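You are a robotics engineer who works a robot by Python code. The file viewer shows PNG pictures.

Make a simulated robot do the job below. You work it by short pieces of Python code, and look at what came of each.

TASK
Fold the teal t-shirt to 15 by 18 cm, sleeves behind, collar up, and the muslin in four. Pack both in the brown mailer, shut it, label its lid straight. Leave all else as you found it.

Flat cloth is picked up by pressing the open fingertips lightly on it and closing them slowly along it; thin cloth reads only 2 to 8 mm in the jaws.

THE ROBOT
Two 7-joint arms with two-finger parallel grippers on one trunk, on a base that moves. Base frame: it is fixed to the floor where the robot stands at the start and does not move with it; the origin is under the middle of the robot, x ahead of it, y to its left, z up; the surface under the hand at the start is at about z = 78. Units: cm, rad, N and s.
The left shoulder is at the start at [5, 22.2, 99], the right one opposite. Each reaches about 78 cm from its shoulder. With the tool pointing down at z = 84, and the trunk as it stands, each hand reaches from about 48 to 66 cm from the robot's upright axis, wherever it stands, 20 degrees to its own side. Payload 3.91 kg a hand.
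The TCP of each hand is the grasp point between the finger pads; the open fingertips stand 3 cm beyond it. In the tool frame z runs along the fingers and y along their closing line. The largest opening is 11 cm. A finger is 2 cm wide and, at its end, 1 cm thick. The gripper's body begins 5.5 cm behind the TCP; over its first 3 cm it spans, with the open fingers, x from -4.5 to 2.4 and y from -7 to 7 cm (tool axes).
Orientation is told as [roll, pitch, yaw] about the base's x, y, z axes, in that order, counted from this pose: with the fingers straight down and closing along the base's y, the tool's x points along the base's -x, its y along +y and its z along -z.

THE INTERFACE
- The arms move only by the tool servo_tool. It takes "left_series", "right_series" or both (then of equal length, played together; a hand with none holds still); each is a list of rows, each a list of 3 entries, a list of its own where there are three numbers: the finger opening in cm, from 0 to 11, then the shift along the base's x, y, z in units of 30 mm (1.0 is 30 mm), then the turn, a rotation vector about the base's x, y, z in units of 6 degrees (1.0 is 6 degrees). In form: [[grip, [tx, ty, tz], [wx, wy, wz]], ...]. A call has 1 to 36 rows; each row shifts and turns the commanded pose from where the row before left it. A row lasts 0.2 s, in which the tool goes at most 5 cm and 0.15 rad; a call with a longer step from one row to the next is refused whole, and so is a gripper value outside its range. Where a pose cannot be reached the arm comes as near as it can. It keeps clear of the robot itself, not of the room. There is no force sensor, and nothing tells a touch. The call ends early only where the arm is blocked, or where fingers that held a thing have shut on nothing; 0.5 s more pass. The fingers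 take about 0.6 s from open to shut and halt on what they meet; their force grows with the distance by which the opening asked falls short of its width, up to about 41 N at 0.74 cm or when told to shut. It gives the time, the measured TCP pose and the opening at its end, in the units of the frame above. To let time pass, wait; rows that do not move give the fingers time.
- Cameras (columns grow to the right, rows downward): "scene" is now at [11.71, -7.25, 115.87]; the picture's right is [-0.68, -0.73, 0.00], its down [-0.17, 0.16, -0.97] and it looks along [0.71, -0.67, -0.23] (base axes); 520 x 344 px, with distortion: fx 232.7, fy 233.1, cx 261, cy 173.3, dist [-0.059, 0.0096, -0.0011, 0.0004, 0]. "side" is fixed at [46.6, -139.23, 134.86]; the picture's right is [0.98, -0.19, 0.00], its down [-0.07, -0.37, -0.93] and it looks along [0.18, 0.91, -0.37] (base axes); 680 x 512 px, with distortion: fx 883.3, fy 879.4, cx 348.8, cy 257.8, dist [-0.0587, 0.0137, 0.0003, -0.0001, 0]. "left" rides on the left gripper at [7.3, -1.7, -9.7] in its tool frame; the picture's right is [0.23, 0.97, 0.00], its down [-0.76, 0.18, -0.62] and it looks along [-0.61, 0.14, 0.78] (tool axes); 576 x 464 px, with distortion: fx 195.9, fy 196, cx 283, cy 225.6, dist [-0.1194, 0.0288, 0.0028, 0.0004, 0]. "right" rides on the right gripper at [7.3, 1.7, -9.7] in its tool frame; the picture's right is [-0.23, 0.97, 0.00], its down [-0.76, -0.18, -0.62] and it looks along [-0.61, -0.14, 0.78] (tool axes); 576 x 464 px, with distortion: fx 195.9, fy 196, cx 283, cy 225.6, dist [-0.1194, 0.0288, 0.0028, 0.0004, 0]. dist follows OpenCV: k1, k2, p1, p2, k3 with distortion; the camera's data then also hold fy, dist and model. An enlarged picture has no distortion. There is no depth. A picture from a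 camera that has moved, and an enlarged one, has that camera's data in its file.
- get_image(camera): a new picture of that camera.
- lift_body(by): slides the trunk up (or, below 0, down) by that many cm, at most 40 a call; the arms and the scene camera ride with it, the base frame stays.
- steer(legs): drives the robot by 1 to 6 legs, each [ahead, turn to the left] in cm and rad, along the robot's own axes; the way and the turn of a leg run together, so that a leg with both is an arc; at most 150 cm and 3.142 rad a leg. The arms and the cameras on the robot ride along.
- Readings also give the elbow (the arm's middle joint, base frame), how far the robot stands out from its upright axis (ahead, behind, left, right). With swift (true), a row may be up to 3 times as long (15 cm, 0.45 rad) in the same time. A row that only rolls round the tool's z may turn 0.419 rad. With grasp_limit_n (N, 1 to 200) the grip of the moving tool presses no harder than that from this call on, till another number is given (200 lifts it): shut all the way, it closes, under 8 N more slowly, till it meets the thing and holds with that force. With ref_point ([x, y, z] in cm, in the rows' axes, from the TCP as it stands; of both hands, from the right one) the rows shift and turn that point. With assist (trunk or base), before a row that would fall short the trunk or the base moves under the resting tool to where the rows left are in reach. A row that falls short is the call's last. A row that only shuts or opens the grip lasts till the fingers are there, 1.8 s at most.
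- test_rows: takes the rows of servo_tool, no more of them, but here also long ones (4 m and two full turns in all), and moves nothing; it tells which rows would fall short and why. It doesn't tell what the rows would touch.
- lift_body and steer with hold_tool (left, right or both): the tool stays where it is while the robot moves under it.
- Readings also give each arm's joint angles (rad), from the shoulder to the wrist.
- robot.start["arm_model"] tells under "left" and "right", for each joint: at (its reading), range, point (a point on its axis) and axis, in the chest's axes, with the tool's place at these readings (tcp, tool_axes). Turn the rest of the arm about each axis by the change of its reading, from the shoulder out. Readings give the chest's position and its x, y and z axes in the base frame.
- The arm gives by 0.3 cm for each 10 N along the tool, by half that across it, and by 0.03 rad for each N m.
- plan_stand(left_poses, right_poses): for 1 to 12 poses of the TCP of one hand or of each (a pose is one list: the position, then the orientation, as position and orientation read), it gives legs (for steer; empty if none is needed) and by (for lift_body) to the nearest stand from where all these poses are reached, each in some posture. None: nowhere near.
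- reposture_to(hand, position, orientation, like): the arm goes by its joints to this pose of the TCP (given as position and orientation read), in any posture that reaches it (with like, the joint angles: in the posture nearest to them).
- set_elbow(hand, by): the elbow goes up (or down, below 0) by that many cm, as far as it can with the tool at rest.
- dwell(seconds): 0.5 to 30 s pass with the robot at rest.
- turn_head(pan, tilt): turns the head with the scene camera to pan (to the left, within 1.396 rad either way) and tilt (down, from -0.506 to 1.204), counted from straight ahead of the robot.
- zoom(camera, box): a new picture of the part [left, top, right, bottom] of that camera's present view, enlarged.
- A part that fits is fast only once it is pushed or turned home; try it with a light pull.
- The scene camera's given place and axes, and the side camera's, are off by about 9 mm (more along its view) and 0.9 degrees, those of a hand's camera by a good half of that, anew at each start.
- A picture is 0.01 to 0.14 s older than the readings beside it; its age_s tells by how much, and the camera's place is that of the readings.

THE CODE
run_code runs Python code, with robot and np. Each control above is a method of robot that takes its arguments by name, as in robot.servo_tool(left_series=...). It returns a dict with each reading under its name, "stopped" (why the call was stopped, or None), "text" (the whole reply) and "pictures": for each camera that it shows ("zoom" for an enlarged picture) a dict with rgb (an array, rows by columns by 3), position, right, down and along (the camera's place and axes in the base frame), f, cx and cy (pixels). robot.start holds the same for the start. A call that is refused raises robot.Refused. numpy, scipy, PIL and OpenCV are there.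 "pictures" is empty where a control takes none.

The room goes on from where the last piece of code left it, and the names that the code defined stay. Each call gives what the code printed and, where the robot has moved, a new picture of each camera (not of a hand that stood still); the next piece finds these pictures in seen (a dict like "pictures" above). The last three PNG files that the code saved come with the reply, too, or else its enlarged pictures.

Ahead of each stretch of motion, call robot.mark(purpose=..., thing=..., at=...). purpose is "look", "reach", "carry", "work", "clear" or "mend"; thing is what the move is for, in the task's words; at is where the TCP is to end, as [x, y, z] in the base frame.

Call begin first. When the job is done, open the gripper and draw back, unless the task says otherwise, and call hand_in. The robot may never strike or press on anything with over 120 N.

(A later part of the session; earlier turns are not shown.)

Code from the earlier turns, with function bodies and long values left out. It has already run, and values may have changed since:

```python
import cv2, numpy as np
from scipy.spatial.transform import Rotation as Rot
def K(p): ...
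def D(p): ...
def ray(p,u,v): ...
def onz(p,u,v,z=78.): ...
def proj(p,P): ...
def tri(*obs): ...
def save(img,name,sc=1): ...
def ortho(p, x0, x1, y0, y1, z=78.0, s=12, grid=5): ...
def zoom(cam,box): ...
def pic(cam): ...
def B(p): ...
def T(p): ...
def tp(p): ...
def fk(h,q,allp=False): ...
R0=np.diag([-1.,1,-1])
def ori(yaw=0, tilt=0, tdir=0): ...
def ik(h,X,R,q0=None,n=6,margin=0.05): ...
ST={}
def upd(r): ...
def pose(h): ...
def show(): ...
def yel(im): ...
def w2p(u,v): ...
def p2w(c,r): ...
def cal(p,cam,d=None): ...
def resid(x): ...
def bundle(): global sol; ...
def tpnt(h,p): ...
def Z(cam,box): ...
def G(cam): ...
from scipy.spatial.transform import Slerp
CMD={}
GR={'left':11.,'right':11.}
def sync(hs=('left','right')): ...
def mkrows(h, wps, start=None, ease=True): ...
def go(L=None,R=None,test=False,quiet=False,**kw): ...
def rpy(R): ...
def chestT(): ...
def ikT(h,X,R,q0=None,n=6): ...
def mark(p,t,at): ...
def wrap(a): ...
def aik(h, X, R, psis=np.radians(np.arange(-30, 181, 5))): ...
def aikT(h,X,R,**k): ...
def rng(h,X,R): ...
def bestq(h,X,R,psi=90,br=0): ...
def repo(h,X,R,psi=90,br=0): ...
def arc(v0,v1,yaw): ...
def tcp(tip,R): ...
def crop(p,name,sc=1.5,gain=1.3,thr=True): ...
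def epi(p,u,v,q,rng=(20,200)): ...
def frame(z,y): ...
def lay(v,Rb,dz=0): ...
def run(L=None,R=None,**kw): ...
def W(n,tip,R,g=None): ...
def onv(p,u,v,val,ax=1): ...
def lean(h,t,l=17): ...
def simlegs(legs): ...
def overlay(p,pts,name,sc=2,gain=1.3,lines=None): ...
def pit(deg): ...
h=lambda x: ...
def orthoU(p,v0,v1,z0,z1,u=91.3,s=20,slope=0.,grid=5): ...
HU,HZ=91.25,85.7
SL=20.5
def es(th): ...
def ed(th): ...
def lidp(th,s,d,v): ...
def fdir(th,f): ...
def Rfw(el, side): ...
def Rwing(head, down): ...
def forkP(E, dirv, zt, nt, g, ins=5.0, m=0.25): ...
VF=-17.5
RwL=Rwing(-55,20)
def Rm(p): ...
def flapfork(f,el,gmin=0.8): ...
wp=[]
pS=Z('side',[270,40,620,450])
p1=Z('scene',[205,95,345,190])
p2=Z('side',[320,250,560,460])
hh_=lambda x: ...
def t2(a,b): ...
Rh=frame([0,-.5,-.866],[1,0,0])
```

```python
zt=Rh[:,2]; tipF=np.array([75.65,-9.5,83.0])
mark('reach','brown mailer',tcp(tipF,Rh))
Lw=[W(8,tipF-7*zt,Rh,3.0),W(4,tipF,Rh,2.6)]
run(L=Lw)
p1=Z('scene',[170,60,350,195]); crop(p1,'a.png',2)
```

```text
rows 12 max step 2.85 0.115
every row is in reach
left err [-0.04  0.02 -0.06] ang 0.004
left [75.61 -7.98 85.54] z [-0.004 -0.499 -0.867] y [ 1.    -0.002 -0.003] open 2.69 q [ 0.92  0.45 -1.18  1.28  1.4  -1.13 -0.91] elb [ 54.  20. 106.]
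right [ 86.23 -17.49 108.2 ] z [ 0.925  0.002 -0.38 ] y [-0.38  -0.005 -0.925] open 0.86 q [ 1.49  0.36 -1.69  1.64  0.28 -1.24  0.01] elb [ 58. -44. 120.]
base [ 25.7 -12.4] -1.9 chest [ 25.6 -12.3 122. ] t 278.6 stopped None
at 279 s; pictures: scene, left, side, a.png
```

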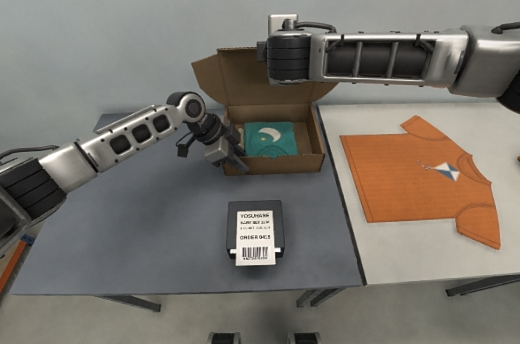

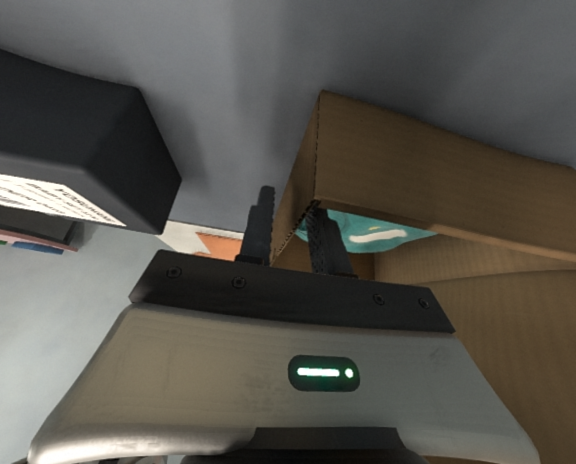

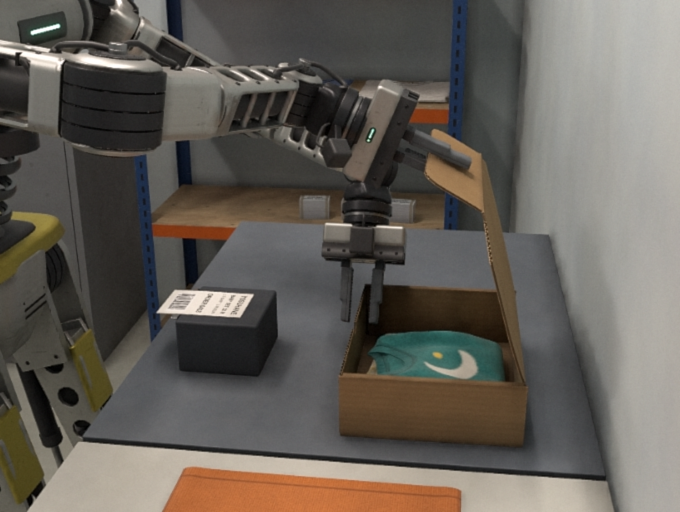

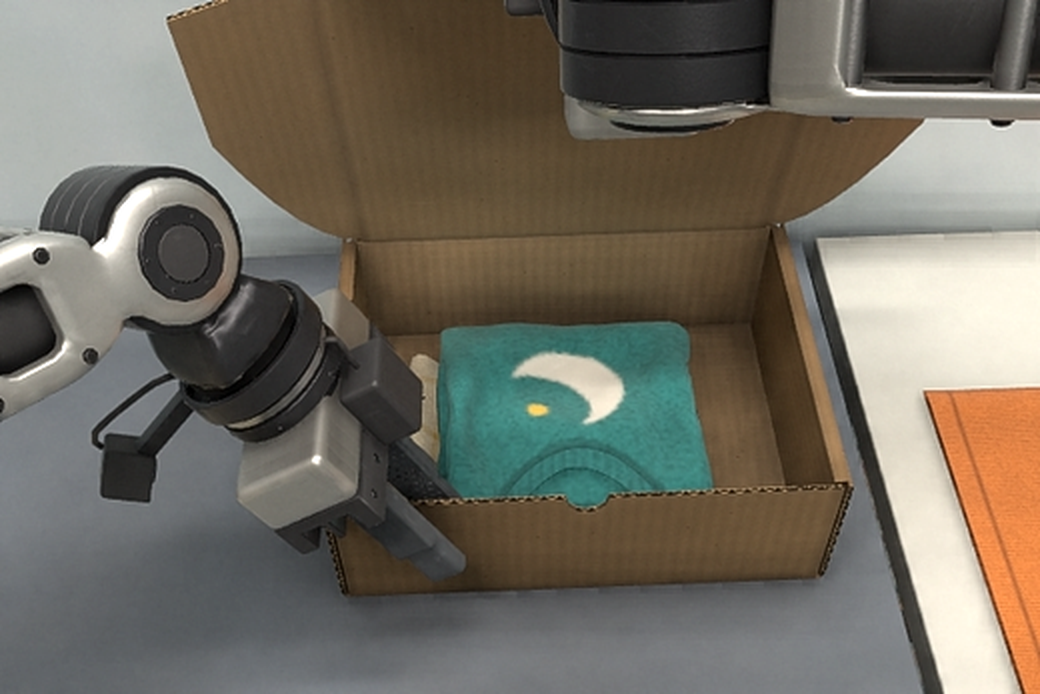

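```python
mark('work','brown mailer',tcp([69.8,-9.5,83],Rh))
go(L=[W(3,tipF+[-.1,0,0],Rh,0),W(1,tipF+[-.2,0,0],Rh,0)],quiet=True)
print(ST['left_opening'])
HU=90.55; C0=np.array([HU,VF,106.25])
wp=[]
for n,f,el in [(5,78,-12),(3,97,7),(3,115,25)]:
    P,R,g=flapfork(f,el); wp.append((n,P,R,0.8))
run([W(6,[69.8,-9.5,83],Rh,0)],wp)
pS=Z('side',[270,40,620,450]); crop(pS,'c.png',1.8)
```

```text
0.28
rows 11 max step 0.94 0.111
every row is in reach
left err [ 0.06  0.01 -0.02] ang 0.014
  resync left
right err [-0.5   0.1   2.23] ang 0.356
  resync right
time_s: 282.8
left_position: [63.77, -29.63, 85.58]
left_orientation: [0.009, -0.522, -1.885]
left_opening: 0.28
left_joint angles: [0.85, 0.579, -1.225, 1.585, 1.306, -1.072, -0.705]
left_elbow: [56.6, 6.3, 105.4]
right_position: [75.22, -43.36, 106.16]
right_orientation: [-1.651, 0.003, 1.255]
right_opening: 0.76
right_joint angles: [1.335, 0.323, -1.85, 1.6, -0.412, -1.36, 0.363]
right_elbow: [41.0, -59.1, 114.7]
left joints allow a turn about the tool's z of: [2.269, -4.189]
right joints allow a turn about the tool's z of: [3.491, -3.84]
trunk travel left (down, up): [-46.2, 2.1]
robot x, y, heading: [20.44, -19.92, -0.354]
stands out: [63.0, 29.0, 44.0, 36.0]
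chest position: [20.41, -19.8, 121.97]
chest axes: [[0.9389, -0.3443, 0.0002], [0.3443, 0.9389, 0.0001], [-0.0002, 0.0, 1.0]]
head pan, tilt: [0.0, 0.948]
stopped in row 8 (right hand): the held thing left the tool; the commanded pose is now the measured one
left [69.86 -7.99 85.58] z [ 0.012 -0.499 -0.867] y [1.    0.011 0.008] open 0.28 q [ 0.85  0.58 -1.23  1.58  1.31 -1.07 -0.7 ] elb [ 52.  24. 105.]
right [ 85.06 -17.4  106.16] z [0.997 0.006 0.08 ] y [ 0.08  -0.003 -0.997] open 0.76 q [ 1.34  0.32 -1.85  1.6  -0.41 -1.36  0.36] elb [ 58. -43. 115.]
base [ 25.7 -12.4] -1.9 chest [ 25.6 -12.3 122. ] t 282.8 stopped stopped in row 8 (right hand): the held thing left the tool; the commanded pose is now the measured one
at 283 s; pictures: scene, right, left, side, c.png
```

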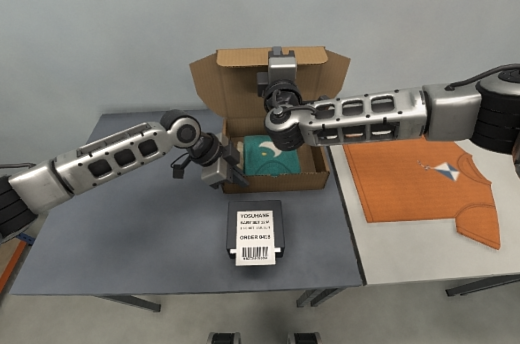

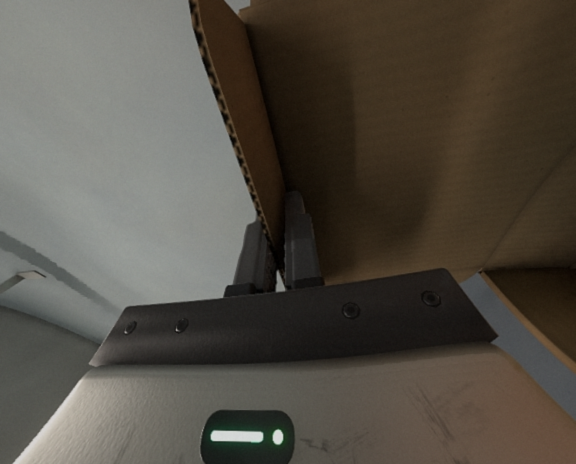

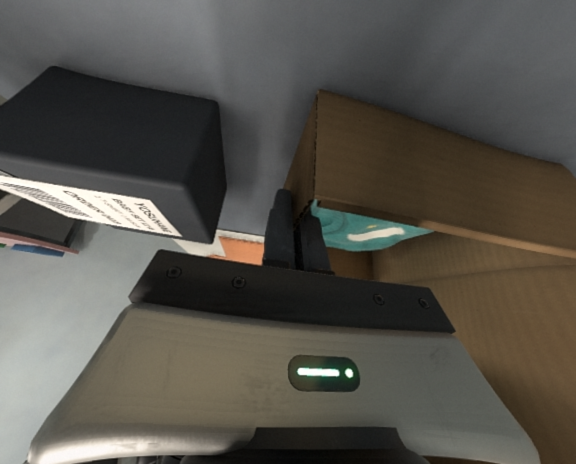

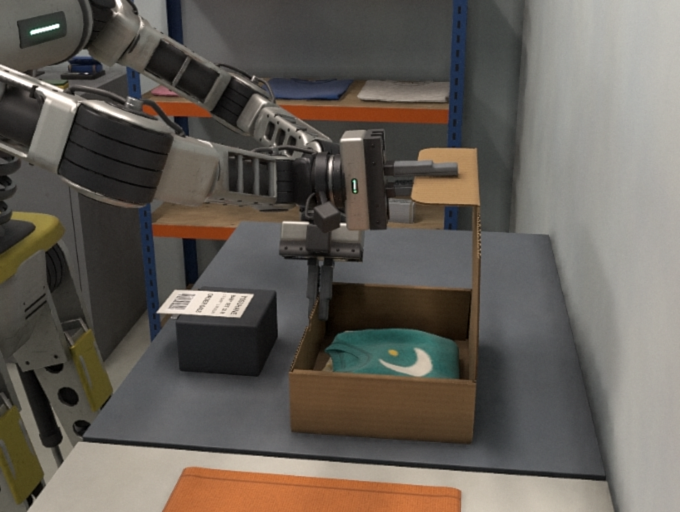

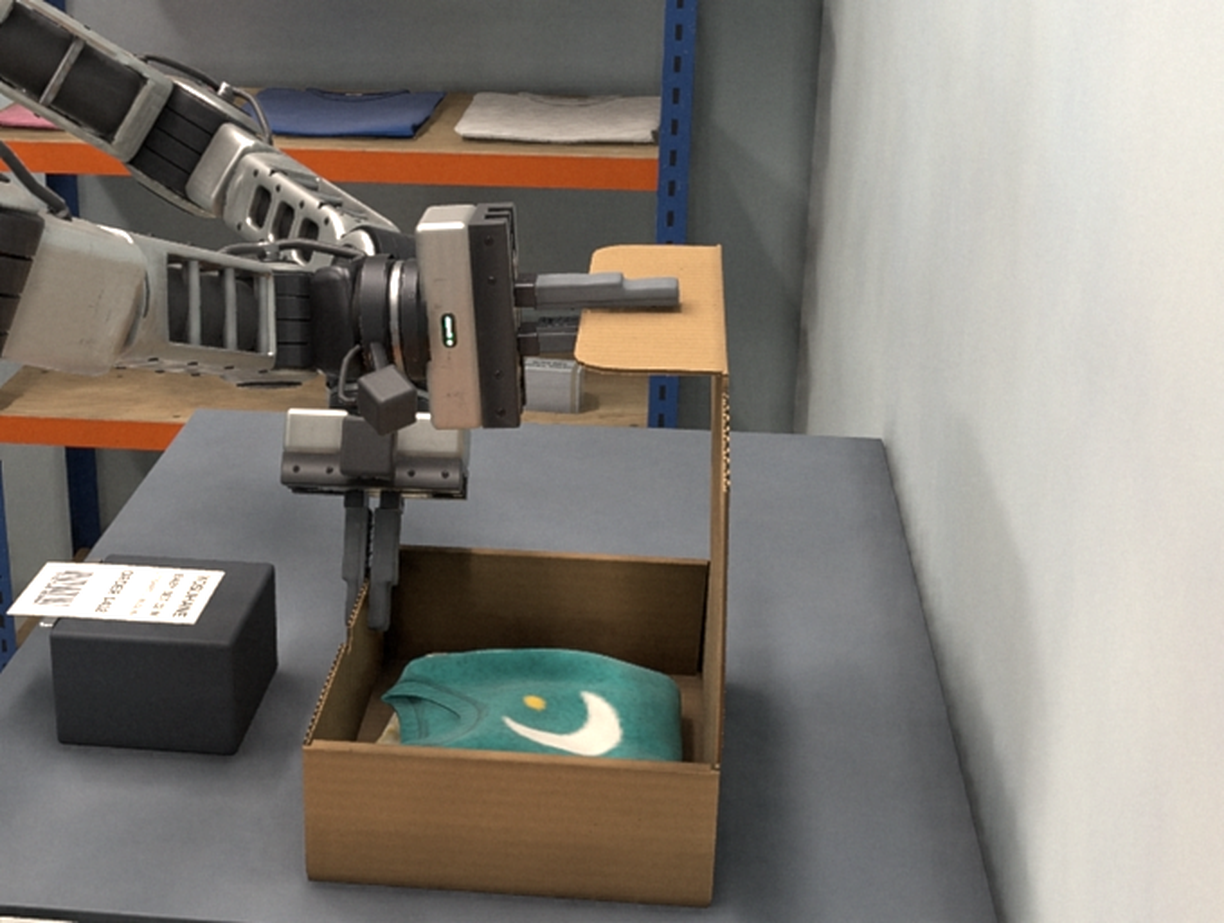

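```python
GR['right']=0.8
wp=[]
for n,f,el in [(2,106,16),(2,117,27)]:
    P,R,g=flapfork(f,el); wp.append((n,P,R,0.8))
mark('work','brown mailer',wp[-1][1])
run(R=wp)
pS=Z('side',[340,100,540,300]); crop(pS,'c.png',1.5)
```

```text
rows 4 max step 0.78 0.1
every row is in reach
right err [0.05 0.1  0.07] ang 0.006
left [69.9  -7.96 85.6 ] z [ 0.012 -0.499 -0.867] y [1.    0.01  0.009] open 0.28 q [ 0.85  0.58 -1.23  1.58  1.31 -1.07 -0.7 ] elb [ 52.  24. 105.]
right [ 85.7  -17.4  103.82] z [0.891 0.004 0.454] y [ 0.454  0.004 -0.891] open 0.77 q [ 1.19  0.18 -1.95  1.23 -0.86 -1.48  0.66] elb [ 57. -39. 110.]
base [ 25.7 -12.4] -1.9 chest [ 25.6 -12.3 122. ] t 284.0 stopped None
at 284 s; pictures: scene, right, side, c.png
```

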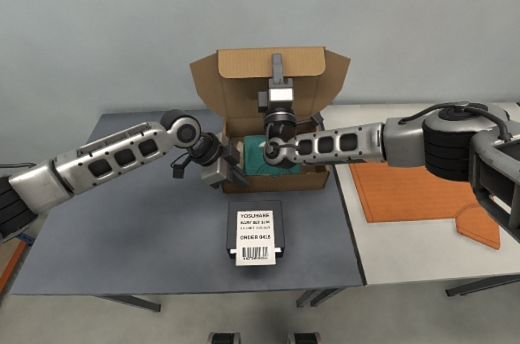

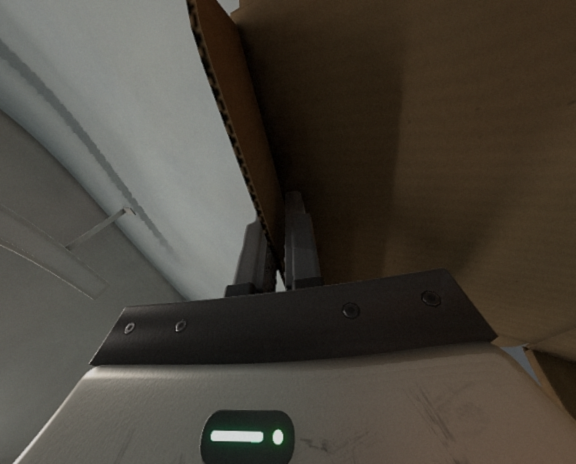

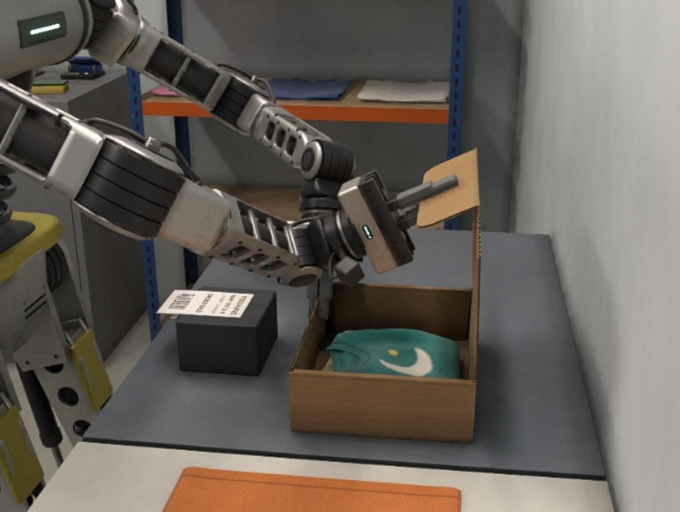

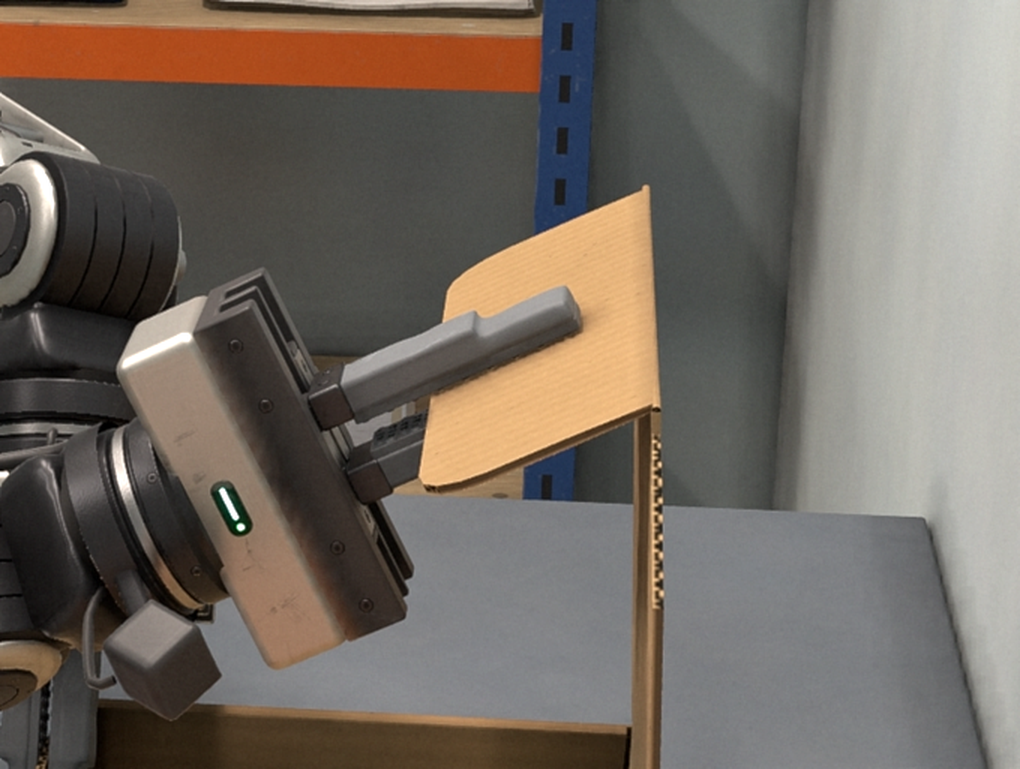

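```python
mark('clear','brown mailer',[84,VF,106])
run(R=[(5,[84,VF,106],Rfw(0,-1),7.5)])
pS=Z('side',[340,100,540,300]); crop(pS,'c.png',1.5)
```

```text
rows 5 max step 0.56 0.094
every row is in reach
right err [ 0.04 -0.02 -0.1 ] ang 0.004
left [69.9  -7.96 85.57] z [ 0.01  -0.499 -0.867] y [1.    0.01  0.006] open 0.28 q [ 0.85  0.58 -1.23  1.58  1.31 -1.07 -0.71] elb [ 52.  24. 105.]
right [ 84.04 -17.52 105.9 ] z [1.    0.    0.003] y [ 0.003  0.002 -1.   ] open 7.54 q [ 1.32  0.35 -1.8   1.67 -0.34 -1.36  0.3 ] elb [ 57. -44. 114.]
base [ 25.7 -12.4] -1.9 chest [ 25.6 -12.3 122. ] t 285.4 stopped None
at 285 s; pictures: scene, right, side, c.png
```

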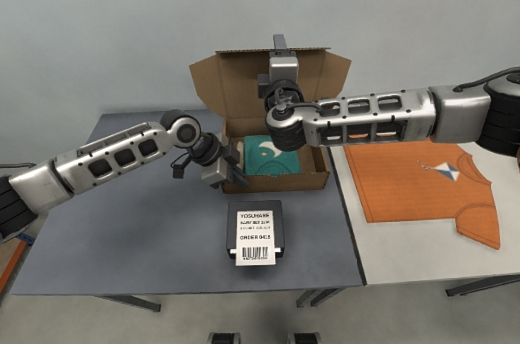

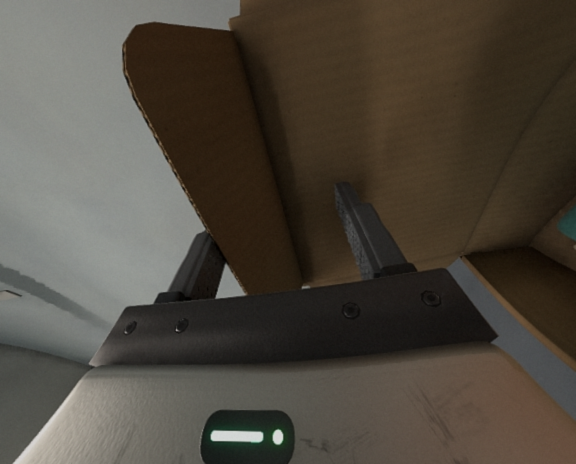

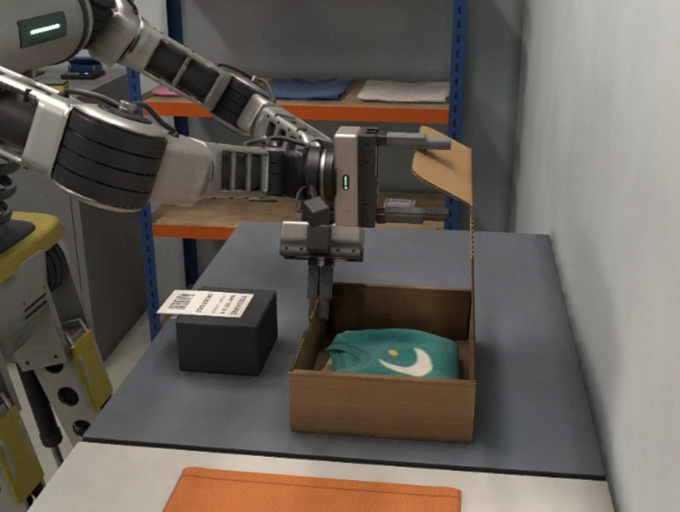

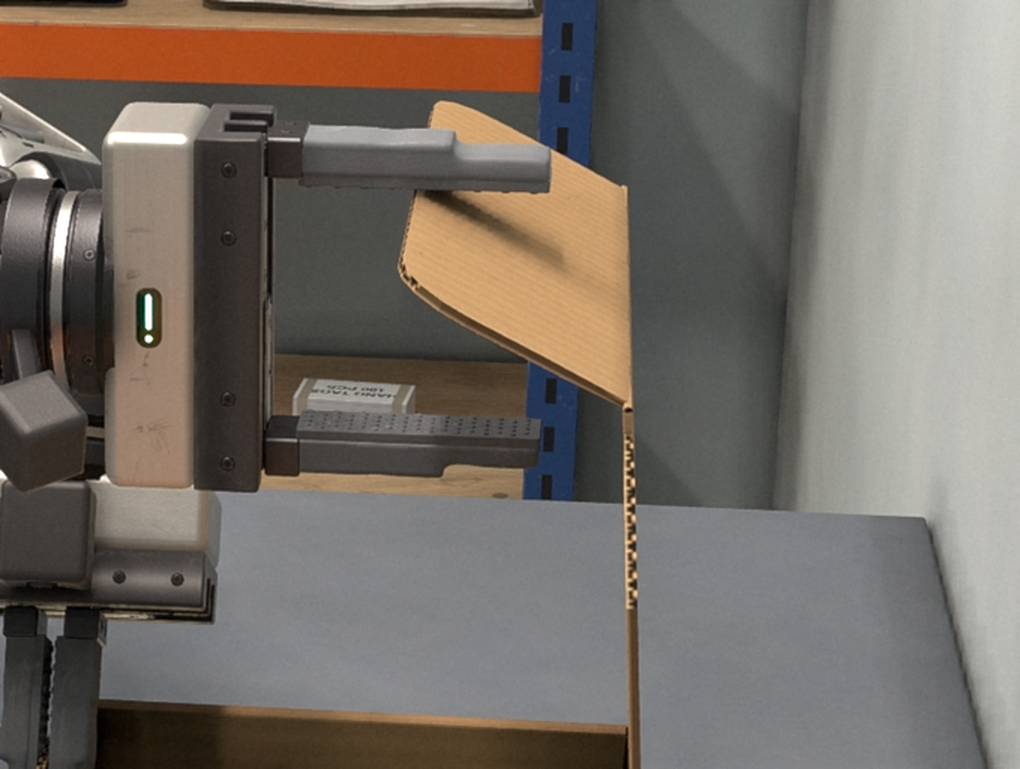

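```python
def boxpts(x0,x1,y0,y1,z0,z1,st=.8):
    g=[np.linspace(a,b,max(2,int(np.ceil((b-a)/st))+1)) for a,b in((x0,x1),(y0,y1),(z0,z1))]
    P=np.array(np.meshgrid(*g,indexing='ij')).reshape(3,-1).T
    m=np.zeros(len(P),bool)
    for i,(a,b) in enumerate(((x0,x1),(y0,y1),(z0,z1))): m|=np.isclose(P[:,i],a)|np.isclose(P[:,i],b)
    return P[m]
def fingerpts(g,sg): 
    P=np.vstack([boxpts(-1,1,g/2,g/2+1,0,3,.5),boxpts(-1.1,1.1,g/2,g/2+1.4,-5.5,0,.5)]); P[:,1]*=sg; return P
def sph(c,r,n=60):
    i=np.arange(n)+.5; ph=np.arccos(1-2*i/n); t=np.pi*(1+5**.5)*i
    return np.array(c)+r*np.c_[np.cos(t)*np.sin(ph),np.sin(t)*np.sin(ph),np.cos(ph)]
def bodypts(hand):
    a=np.linspace(0,2*np.pi,24,endpoint=False); cyl=np.vstack([np.c_[4.2*np.cos(a),4.2*np.sin(a),np.full(24,z)] for z in(-10.5,-12,-14,-16)])
    return np.vstack([boxpts(-2.5,2.5,-7,7,-10.3,-5.5,1.2),boxpts(-4.6,-2.4,-3,3,-11,-6.5,1.2),cyl,sph([0,0,-19],5.2),sph([8.3,-1.9 if hand=='left' else 1.9,-10.7],2.7)])
BP={k:bodypts(k) for k in('left','right')}
def sdbox(P,lo,hi):
    c=(np.array(lo)+hi)/2; e=(np.array(hi)-lo)/2; q=np.abs(P-c)-e
    return np.linalg.norm(np.maximum(q,0),axis=1)+np.minimum(q.max(1),0)
def sd_world(P,hu,th,f=55,vc=-16.5):
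    d1=sdbox(P,[hu-20.9,vc-13.5,70],[hu+.2,vc+13.5,85.9])
    Q=P-[hu,vc,HZ]; Lc=np.c_[Q@es(th),Q[:,1],Q@ed(th)]
    d2=sdbox(Lc,[0,-12.4,-.2],[20.6,12.4,7])
    Q2=Q-SL*es(th); fd=fdir(th,f); fn=fdir(th,f+90)
    d3=sdbox(np.c_[Q2@fd,Q2[:,1],Q2@fn],[0,-11.8,-.2],[7.2,11.8,.2])
    d4=sdbox(P,[48.8,-17.8,70],[63,-6,85.8])
    return np.min([d1,d2,d3,d4,P[:,2]-78],0)
FP=np.vstack([fingerpts(0,1),fingerpts(0,-1)])
cT,Rc=chestT(); ShL=cT+Rc@[5,22.22,0]
res=[]
for hu in(90.55,88.5):
  res=[]
  for fw in(10,20,30,40):
    for lat in(15,30,45,60):
      for yaw in(-90,-70,-50,-30,0):
        R=Rot.from_euler('x',-lat,degrees=True).as_matrix()@pit(fw)@Rot.from_euler('z',yaw,degrees=True).as_matrix()@R0
        for vt in(-8,-10,-12):
          for zt_ in(82.5,84):
            X=tcp([hu+8,vt,zt_],R)
            for k in range(6): X[0]-=sd_world(X+FP@R.T,hu,31).min()*.9
            Pf=X+FP@R.T; df=sd_world(Pf,hu,31); cpt=Pf[df.argmin()]
            cl=sd_world(X+BP['left']@R.T,hu,31).min(); dist=np.linalg.norm(X-19*R[:,2]-ShL)
            if cl>.6 and cpt[2]<86.3 and cpt[1]<-5: res.append((round(dist,1),round(cl,1),fw,lat,yaw,vt,zt_,X.round(1),cpt.round(1)))
  res.sort(key=lambda r:r[0]); print(hu)
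  for r_ in res[:14]: print(r_)
```

```text
90.55
(np.float64(58.1), np.float64(0.6), 20, 30, -30, -8, 84, array([91.9, -6.6, 86.4]), array([90.8, -7.4, 85.8]))
(np.float64(59.2), np.float64(1.2), 20, 45, -30, -8, 84, array([92.1, -6. , 86. ]), array([90.8, -6.5, 85.8]))
(np.float64(59.4), np.float64(0.6), 20, 30, -30, -8, 82.5, array([92.6, -6.6, 84.9]), array([90.8, -7. , 85.6]))
(np.float64(60.7), np.float64(1.5), 10, 15, 0, -8, 84, array([91.6, -7.2, 86.9]), array([90.8, -7.5, 85.7]))
(np.float64(60.8), np.float64(2.0), 10, 30, -30, -8, 84, array([91.9, -6.5, 86.6]), array([90.8, -7.5, 85.7]))
(np.float64(60.8), np.float64(1.1), 10, 30, 0, -8, 84, array([91.8, -6.5, 86.6]), array([90.8, -5.4, 85.7]))
(np.float64(60.9), np.float64(0.6), 10, 15, -70, -8, 84, array([91.8, -7.2, 86.9]), array([90.8, -7. , 85.5]))
(np.float64(61.0), np.float64(1.2), 10, 15, -30, -8, 84, array([91.9, -7.2, 86.9]), array([90.8, -7.9, 85.8]))
(np.float64(61.0), np.float64(1.5), 10, 30, -50, -8, 84, array([92.1, -6.5, 86.6]), array([90.8, -6.8, 85.9]))
(np.float64(61.0), np.float64(1.0), 10, 30, 0, -10, 84, array([91.8, -8.5, 86.6]), array([90.8, -7.4, 85.7]))
(np.float64(61.1), np.float64(1.5), 10, 15, -50, -8, 84, array([92. , -7.2, 86.9]), array([90.8, -7.4, 85.6]))
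(np.float64(61.1), np.float64(1.5), 10, 15, 0, -10, 84, array([91.6, -9.2, 86.9]), array([90.8, -9.5, 85.7]))
(np.float64(61.2), np.float64(1.5), 10, 30, -50, -10, 84, array([92.1, -8.5, 86.6]), array([90.8, -8.8, 85.9]))
(np.float64(61.2), np.float64(1.0), 20, 60, -30, -8, 84, array([92.4, -5.6, 85.4]), array([90.8, -5.3, 85.9]))
88.5
(np.float64(56.2), np.float64(0.6), 20, 30, -30, -8, 84, array([89.8, -6.6, 86.4]), array([88.7, -7.4, 85.8]))
(np.float64(57.3), np.float64(1.2), 20, 45, -30, -8, 84, array([90., -6., 86.]), array([88.7, -6.5, 85.8]))
(np.float64(57.5), np.float64(0.6), 20, 30, -30, -8, 82.5, array([90.6, -6.6, 84.9]), array([88.7, -7. , 85.6]))
(np.float64(58.8), np.float64(1.5), 10, 15, 0, -8, 84, array([89.5, -7.2, 86.9]), array([88.7, -7.5, 85.7]))
(np.float64(58.8), np.float64(1.1), 10, 30, 0, -8, 84, array([89.8, -6.5, 86.6]), array([88.7, -5.4, 85.7]))
(np.float64(58.9), np.float64(2.0), 10, 30, -30, -8, 84, array([89.9, -6.5, 86.6]), array([88.7, -7.5, 85.7]))
(np.float64(59.0), np.float64(0.6), 10, 15, -70, -8, 84, array([89.8, -7.2, 86.9]), array([88.7, -7. , 85.5]))
(np.float64(59.0), np.float64(1.5), 10, 30, -50, -8, 84, array([90. , -6.5, 86.6]), array([88.7, -6.8, 85.9]))
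(np.float64(59.1), np.float64(1.5), 10, 15, -50, -8, 84, array([89.9, -7.2, 86.9]), array([88.7, -7.4, 85.6]))
(np.float64(59.1), np.float64(1.2), 10, 15, -30, -8, 84, array([89.9, -7.2, 86.9]), array([88.7, -7.9, 85.8]))
(np.float64(59.1), np.float64(1.0), 10, 30, 0, -10, 84, array([89.8, -8.5, 86.6]), array([88.7, -7.4, 85.7]))
(np.float64(59.2), np.float64(1.5), 10, 15, 0, -10, 84, array([89.5, -9.2, 86.9]), array([88.7, -9.5, 85.7]))
(np.float64(59.3), np.float64(1.5), 10, 30, -50, -10, 84, array([90. , -8.5, 86.6]), array([88.7, -8.8, 85.9]))
(np.float64(59.4), np.float64(1.0), 10, 30, 0, -12, 84, array([ 89.8, -10.5,  86.6]), array([88.7, -9.4, 85.7]))
at 285 s; pictures: none, as the robot has not moved
```

```python
def slp(Ra,Rb,t): return Slerp([0,1],Rot.from_matrix([Ra,Rb]))(t).as_matrix()
RwL=Rwing(-55,20); RwR=Rwing(55,20)
tipF=np.array([67.8,-9.5,83.0]); zt=Rh[:,2]
Rn=CMD['right'][1]
Lw=[W(3,tipF,Rh,0),W(1,tipF,Rh,0),W(2,tipF-.3*zt,Rh,3),W(4,tipF-7*zt,Rh,3.5),(5,[77,3,97.5],slp(Rh,RwL,.55),4.5),(5,[84,7.4,101.5],RwL,5.2)]
Rw=[(5,[76,-18.5,106.5],Rn,7.5),(8,[76,-32,104],slp(Rn,RwR,.55),6),(7,[84,-40.3,101.5],RwR,5.2)]
mark('reach','brown mailer',[84,-40.3,101.5])
run(Lw,Rw)
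pS=Z('side',[270,40,620,450]); crop(pS,'c.png',1.8)
p1=Z('scene',[160,20,380,205]); crop(p1,'a.png',2)
```

```text
rows 20 max step 3.13 0.114
every row is in reach
left err [-0.01  0.05  0.04] ang 0.002
right err [ 0.06  0.03 -0.12] ang 0.003
left [ 83.99   7.45 101.54] z [ 0.538 -0.771 -0.341] y [ 0.82   0.573 -0.001] open 5.08 q [ 0.7   0.85 -0.7   1.45  1.96 -0.71 -1.02] elb [ 46.  31. 107.]
right [ 84.06 -40.27 101.38] z [ 0.54   0.768 -0.344] y [-0.818  0.575  0.001] open 5.17 q [ 1.68  0.89 -2.29  1.22  0.43  0.73  1.1 ] elb [ 49. -57. 123.]
base [ 25.7 -12.4] -1.9 chest [ 25.6 -12.3 122. ] t 289.9 stopped None
at 290 s; pictures: scene, right, left, side, c.png, a.png
```

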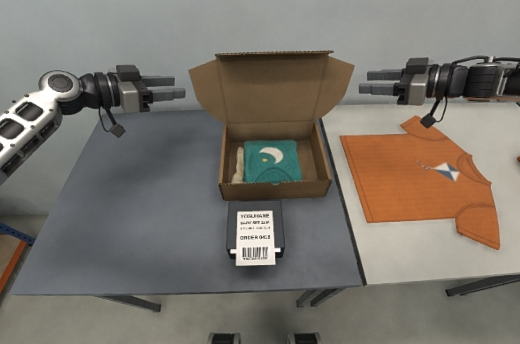

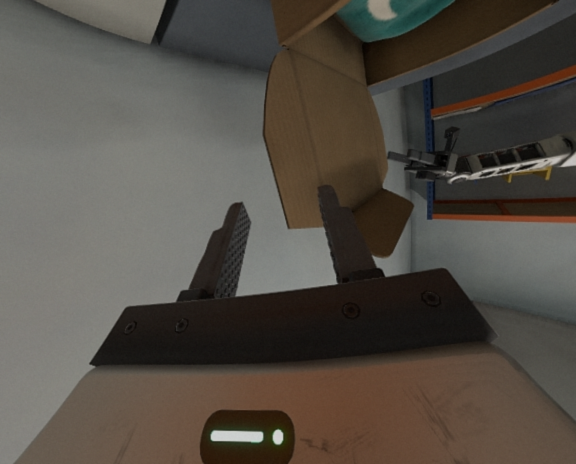

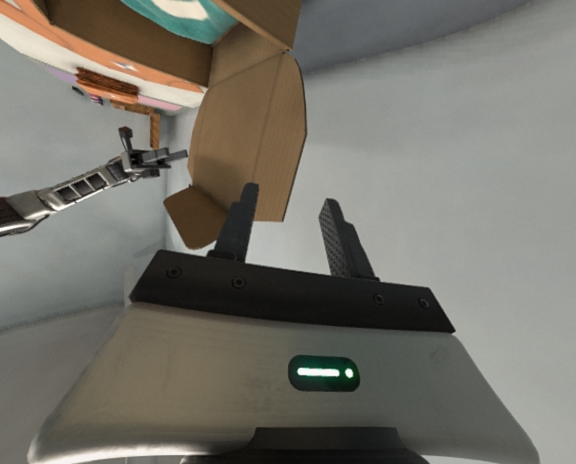

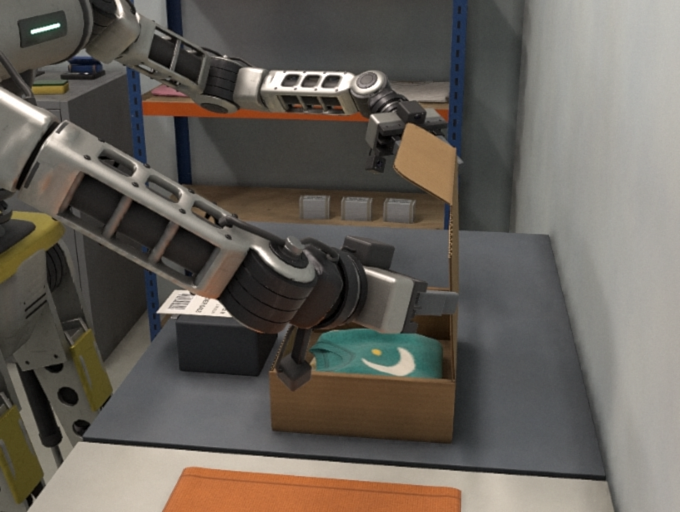

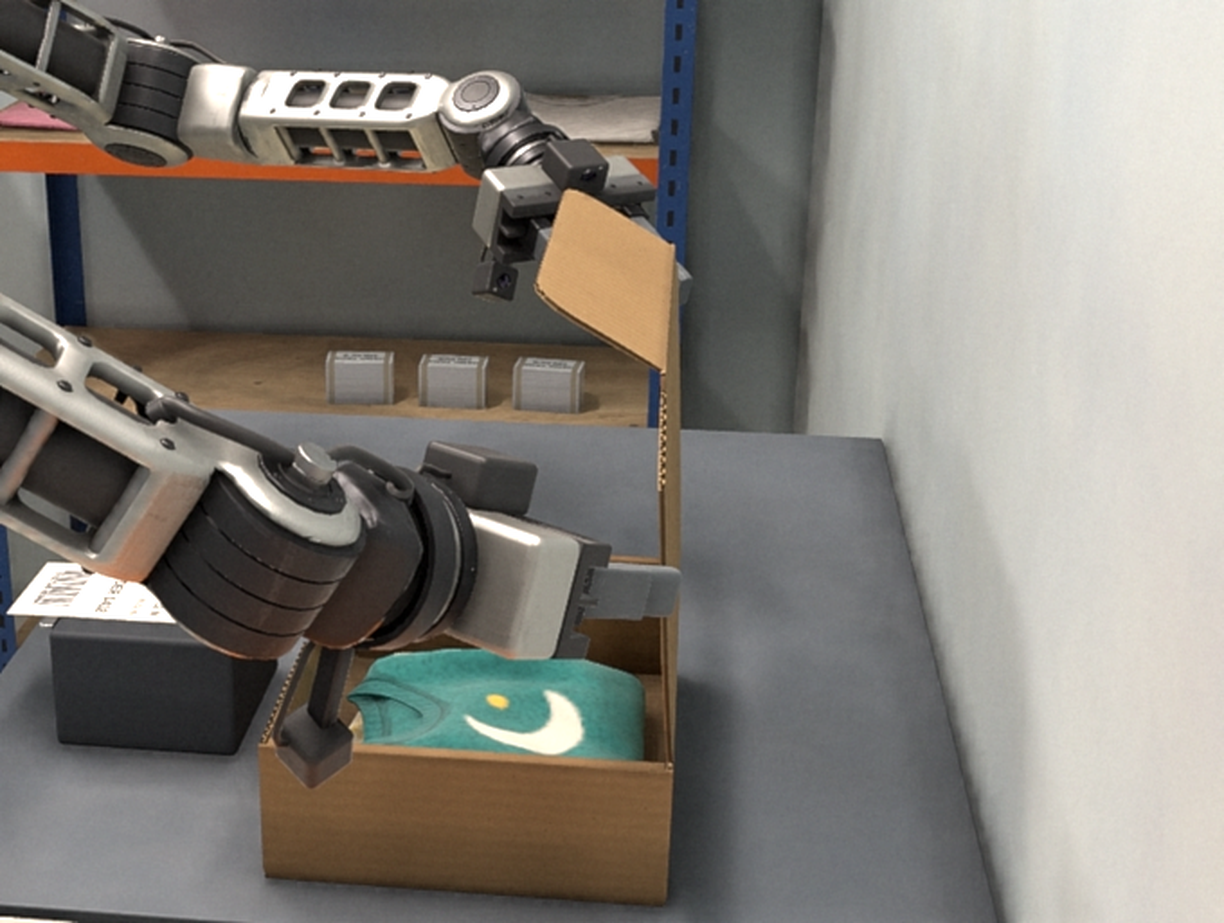

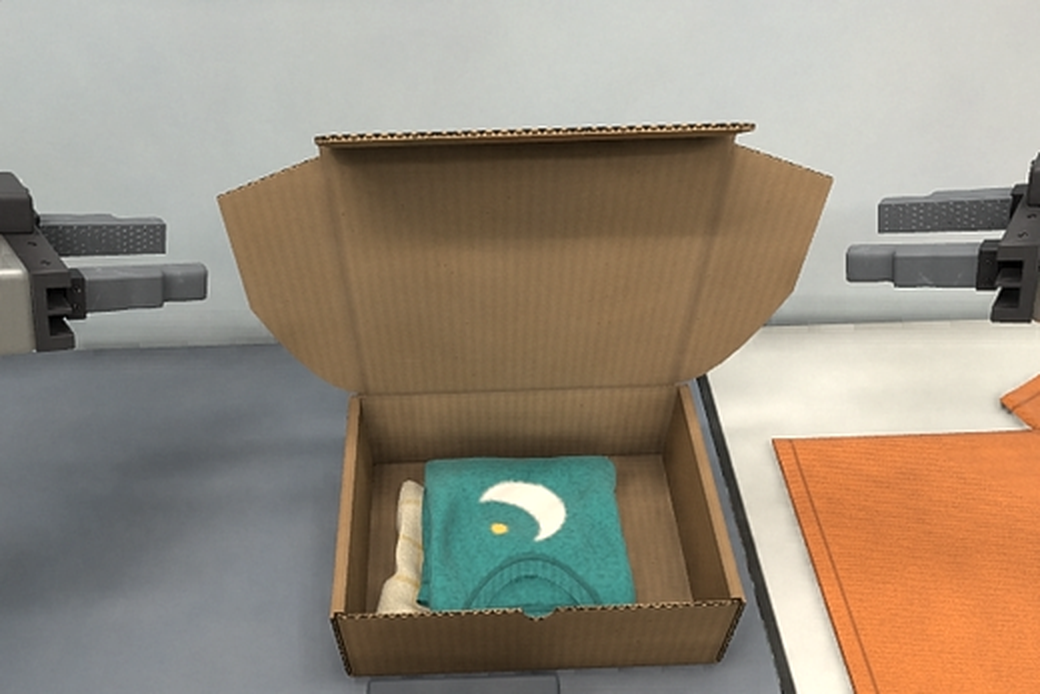

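```python
pl=Z('left',[150,0,400,250]); pr=Z('right',[200,0,450,250]); crop(pl,'a.png',2,1.5); crop(pr,'b.png',2,1.8)
print([onz(p1,hh_(x),hh_(y),85.8).round(2) for x,y in[(746,600),(331,614),(689,386),(351,397)]])
print('side: FR',onv(pS,260/1.8,743/1.8,-30.1).round(2),'BR',onv(pS,673/1.8,768/1.8,-30).round(2),'crease R',onv(pS,663/1.8,370/1.8,-28.5).round(2),'crease L',onv(pS,674/1.8,244/1.8,-4.3).round(2),'wingR',onv(pS,661/1.8,488/1.8,-35.6).round(2))
print('flap tip',onv(pS,536/1.8,287/1.8,-26.5).round(2))
```

```text
[array([ 67.82, -30.25,  85.8 ]), array([67.69, -3.19, 85.8 ]), array([ 88.28, -30.  ,  85.8 ]), array([88.05, -3.23, 85.8 ])]
side: FR [ 67.63 -30.1   85.99] BR [ 88.71 -30.    85.98] crease R [ 87.38 -28.5  106.35] crease L [ 87.39  -4.3  106.28] wingR [ 87.6  -35.6  103.17]
flap tip [ 81.17 -26.5  109.62]
at 290 s; pictures: a.png, b.png
```

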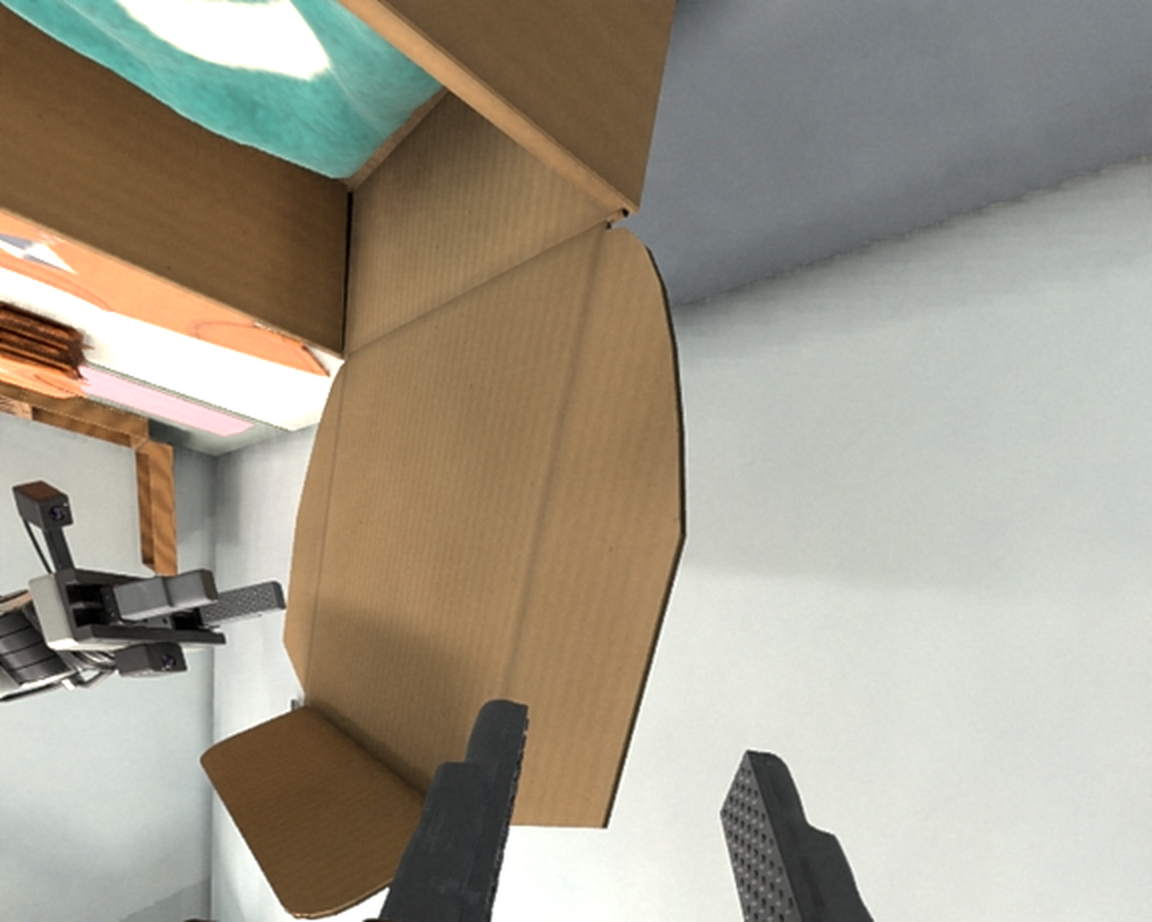

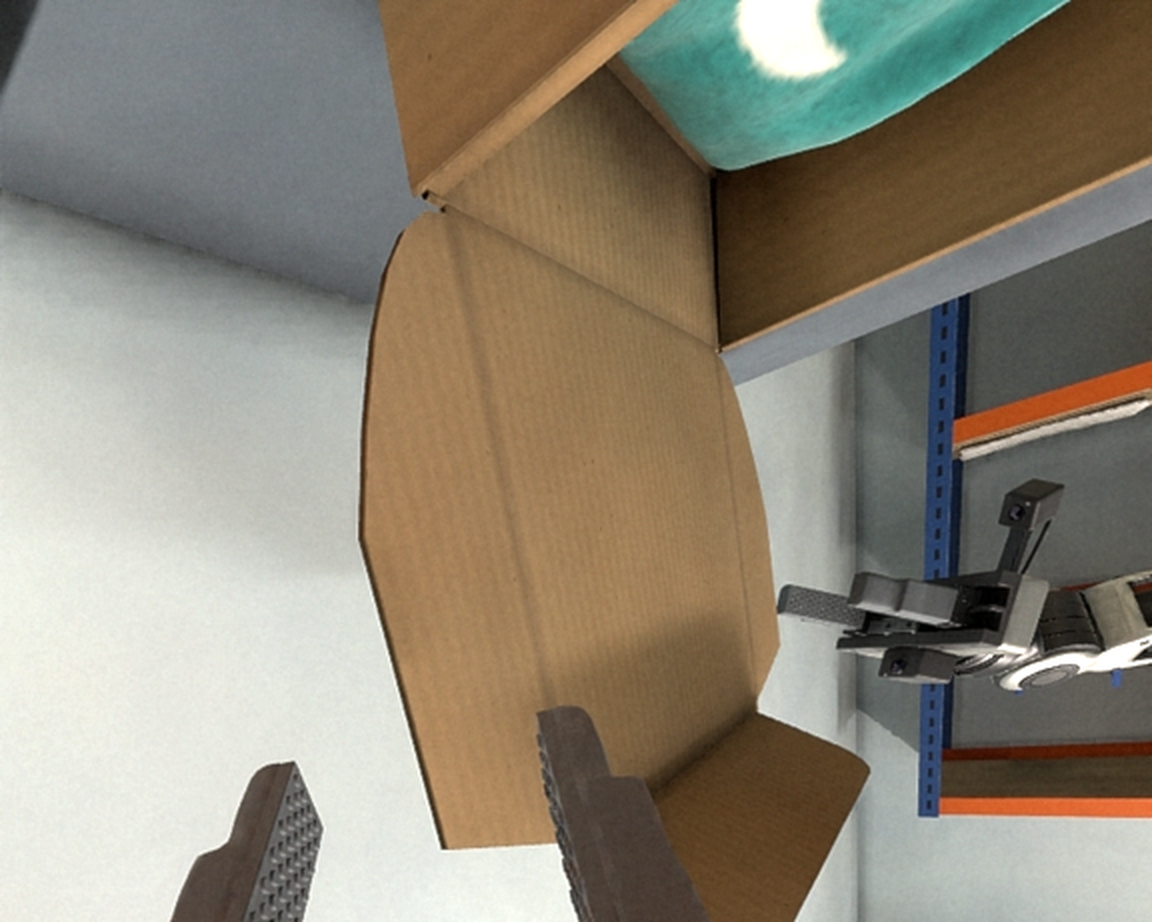

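```python
def t3(*o): return tri(*[(p,hh_(a),hh_(b)) for p,a,b in o])
print('L top',t3((pl,606,827),(p1,218,197),(pr,779,645)))
print('L low',t3((pl,683,535),(p1,252,310)))
print('R top',t3((pr,443,849),(p1,832,178),(pl,285,640)))
print('R low',t3((pr,361,538),(p1,794,291)))
print('hinge L',t3((pl,608,226),(pr,720,352)),'hinge R',t3((pl,345,356),(pr,444,209)))
print('BL outer',t3((pl,638,208),(p1,351,397)),'BR outer',t3((pr,417,193),(p1,689,386)))
# crease lines: intersect with lid plane u
for nm,p,pts in(('L',pl,[(604,235),(540,520),(508,690)]),('R',pr,[(450,225),(512,520),(548,700)])):
    for x,y in pts:
        dd=ray(p,hh_(x),hh_(y)); o=p['position']; n=ed(86.8); t=((np.array([88.4,0,85.8])-o)@n)/(dd@n); print(nm,(o+t*dd).round(2))
```

```text
L top (array([ 87.47,   2.66, 103.1 ]), [0.12, 0.15, 0.11])
L low (array([87.87,  2.6 , 94.65]), [0.29, 0.29])
R top (array([ 87.86, -35.54, 103.15]), [0.12, 0.13, 0.16])
R low (array([ 87.98, -35.72,  94.84]), [0.15, 0.15])
hinge L (array([88.41, -3.97, 86.28]), [0.07, 0.07]) hinge R (array([ 88.71, -28.7 ,  86.18]), [0.05, 0.05])
BL outer (array([88.62, -3.15, 85.7 ]), [0.31, 0.31]) BR outer (array([ 88.48, -30.  ,  86.02]), [0.3, 0.3])
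L [88.35 -3.94 86.61]
L [87.91 -4.17 94.65]
L [ 87.59  -3.93 100.37]
R [ 88.34 -29.16  86.91]
R [ 87.9  -28.99  94.67]
R [ 87.58 -28.97 100.4 ]
at 290 s; pictures: none, as the robot has not moved
```

```python
HU,HZ=88.55,85.8; VC=-16.5; KW=12.3; WD=6.85; SW=14.2
def mirror(wp):
    M=np.diag([1,-1,1.]); o=[]
    for n,X,R,g in wp:
        X2=X.copy(); X2[1]=2*VC-X[1]; o.append((n,X2,M@R@M,g))
    return o
def wingfork(n,phi,hd,g=None,ins=3.8,mg=0.4,th=87,down=20):
    K=lidp(th,SW,0,VC+KW); f=np.radians(phi); w=np.sin(f)*np.array([-1.,0,0])+np.cos(f)*np.array([0,1.,0])
    a=np.radians(hd); zh=np.array([np.cos(a),np.sin(a),0]); nn=np.array([-np.sin(a),np.cos(a),0]); m=np.radians(hd-(phi-90))
    if g is None: g=max(.8,.8+ins*np.tan(m))
    tip=K+WD*w+ins*zh-(g/2-mg)*nn
    return W(n,tip,Rwing(hd,down),g)
Lw=[wingfork(5,0,-55,4.6,mg=.9),wingfork(2,10,-53),wingfork(2,25,-48),wingfork(2,45,-36),wingfork(1,53,-31,.8),wingfork(3,76,-12,.8)]
for w_ in Lw: print(w_[1].round(1),round(w_[3],2))
Rw=mirror(Lw); print(np.abs(Rw[0][2]-RwR).max())
# far fingertip must pass outside the wing edge on the way in
for hnd,wp in(('left',Lw),('right',Rw)):
    X0_,R_=CMD[hnd]; X1_=wp[0][1]; sg=1 if hnd=='left' else -1
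    for t in(0,.25,.5,.75,1): print(hnd,((1-t)*X0_+t*X1_+3*R_[:,2]+sg*(2.6-.3*t)*R_[:,1]).round(1),((1-t)*X0_+t*X1_+3*R_[:,2]-sg*(2.6-.3*t)*R_[:,1]).round(1))
go(Lw,Rw,test=True)
```

```text
[ 87.2   1.  101. ] 4.6
[ 86.4   1.2 101. ] 2.74
[ 85.1   0.9 101. ] 1.96
[ 83.6  -0.2 101. ] 1.4
[ 83.2  -0.6 101. ] 0.8
[ 82.1  -2.7 101. ] 0.8
0.0
left [ 87.7   6.6 100.5] [ 83.5   3.6 100.5]
left [ 88.5   4.9 100.4] [ 84.4   2.1 100.4]
left [ 89.2   3.3 100.2] [ 85.2   0.5 100.2]
left [ 90.    1.7 100.1] [ 86.1  -1.  100.1]
left [ 90.7   0.1 100. ] [ 87.   -2.6 100. ]
right [ 87.7 -39.5 100.5] [ 83.5 -36.5 100.5]
right [ 88.5 -37.9 100.4] [ 84.4 -35.  100.4]
right [ 89.2 -36.3 100.2] [ 85.2 -33.5 100.2]
right [ 90.  -34.7 100.1] [ 86.1 -31.9 100.1]
right [ 90.7 -33.1 100. ] [ 87.  -30.4 100. ]
rows 15 max step 2.42 0.111
every row is in reach
at 290 s; pictures: scene, side
```

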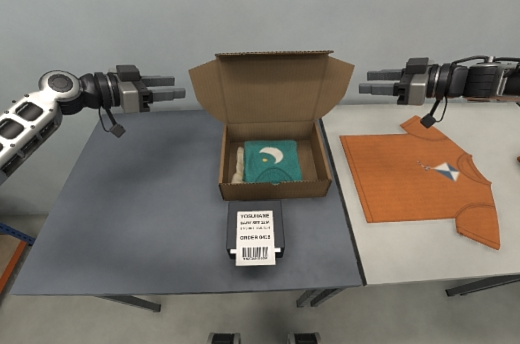

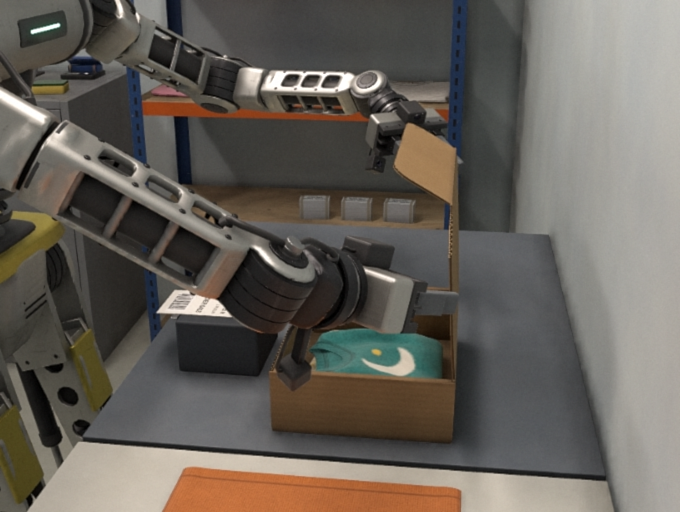

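```python
mark('work','brown mailer',Rw[-1][1])
go(Lw,Rw)
p1=Z('scene',[160,20,380,205]); crop(p1,'a.png',2)
```

```text
left err [ 1.06  1.97 -0.01] ang 0.344
  resync left
right err [ 1.15 -1.96 -0.18] ang 0.344
  resync right
time_s: 293.9
left_position: [78.68, -26.99, 101.0]
left_orientation: [0.009, -1.218, -0.883]
left_opening: 0.76
left_joint angles: [0.581, 0.681, -0.73, 1.805, 0.543, -0.597, 0.356]
left_elbow: [52.39, 11.0, 102.8]
right_position: [68.85, -56.85, 100.83]
right_orientation: [0.003, -1.22, 0.229]
right_opening: 0.85
right_joint angles: [1.096, 0.972, -1.426, 1.71, 0.454, -0.215, 0.864]
right_elbow: [24.9, -70.1, 113.9]
left joints allow a turn about the tool's z of: [5.585, -2.793]
right joints allow a turn about the tool's z of: [4.014, -5.76]
trunk travel left (down, up): [-46.2, 2.0]
robot x, y, heading: [20.44, -19.92, -0.354]
stands out: [62.0, 29.0, 47.0, 52.0]
chest position: [20.43, -19.81, 122.03]
chest axes: [[0.9389, -0.3442, 0.0], [0.3442, 0.9389, 0.0], [0.0, 0.0, 1.0]]
head pan, tilt: [0.0, 0.948]
stopped in row 13 (left hand): the held thing left the tool; the commanded pose is now the measured one
left [ 83.18  -0.77 101.  ] z [ 0.799 -0.492 -0.346] y [0.526 0.851 0.003] open 0.76 q [ 0.58  0.68 -0.73  1.8   0.54 -0.6   0.36] elb [ 46.  27. 103.]
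right [ 83.27 -32.21 100.83] z [ 0.799  0.494 -0.344] y [-0.525  0.851  0.001] open 0.85 q [ 1.1   0.97 -1.43  1.71  0.45 -0.22  0.86] elb [ 46. -59. 114.]
base [ 25.7 -12.4] -1.9 chest [ 25.6 -12.3 122. ] t 293.9 stopped stopped in row 13 (left hand): the held thing left the tool; the commanded pose is now the measured one
at 294 s; pictures: scene, right, left, side, a.png
```

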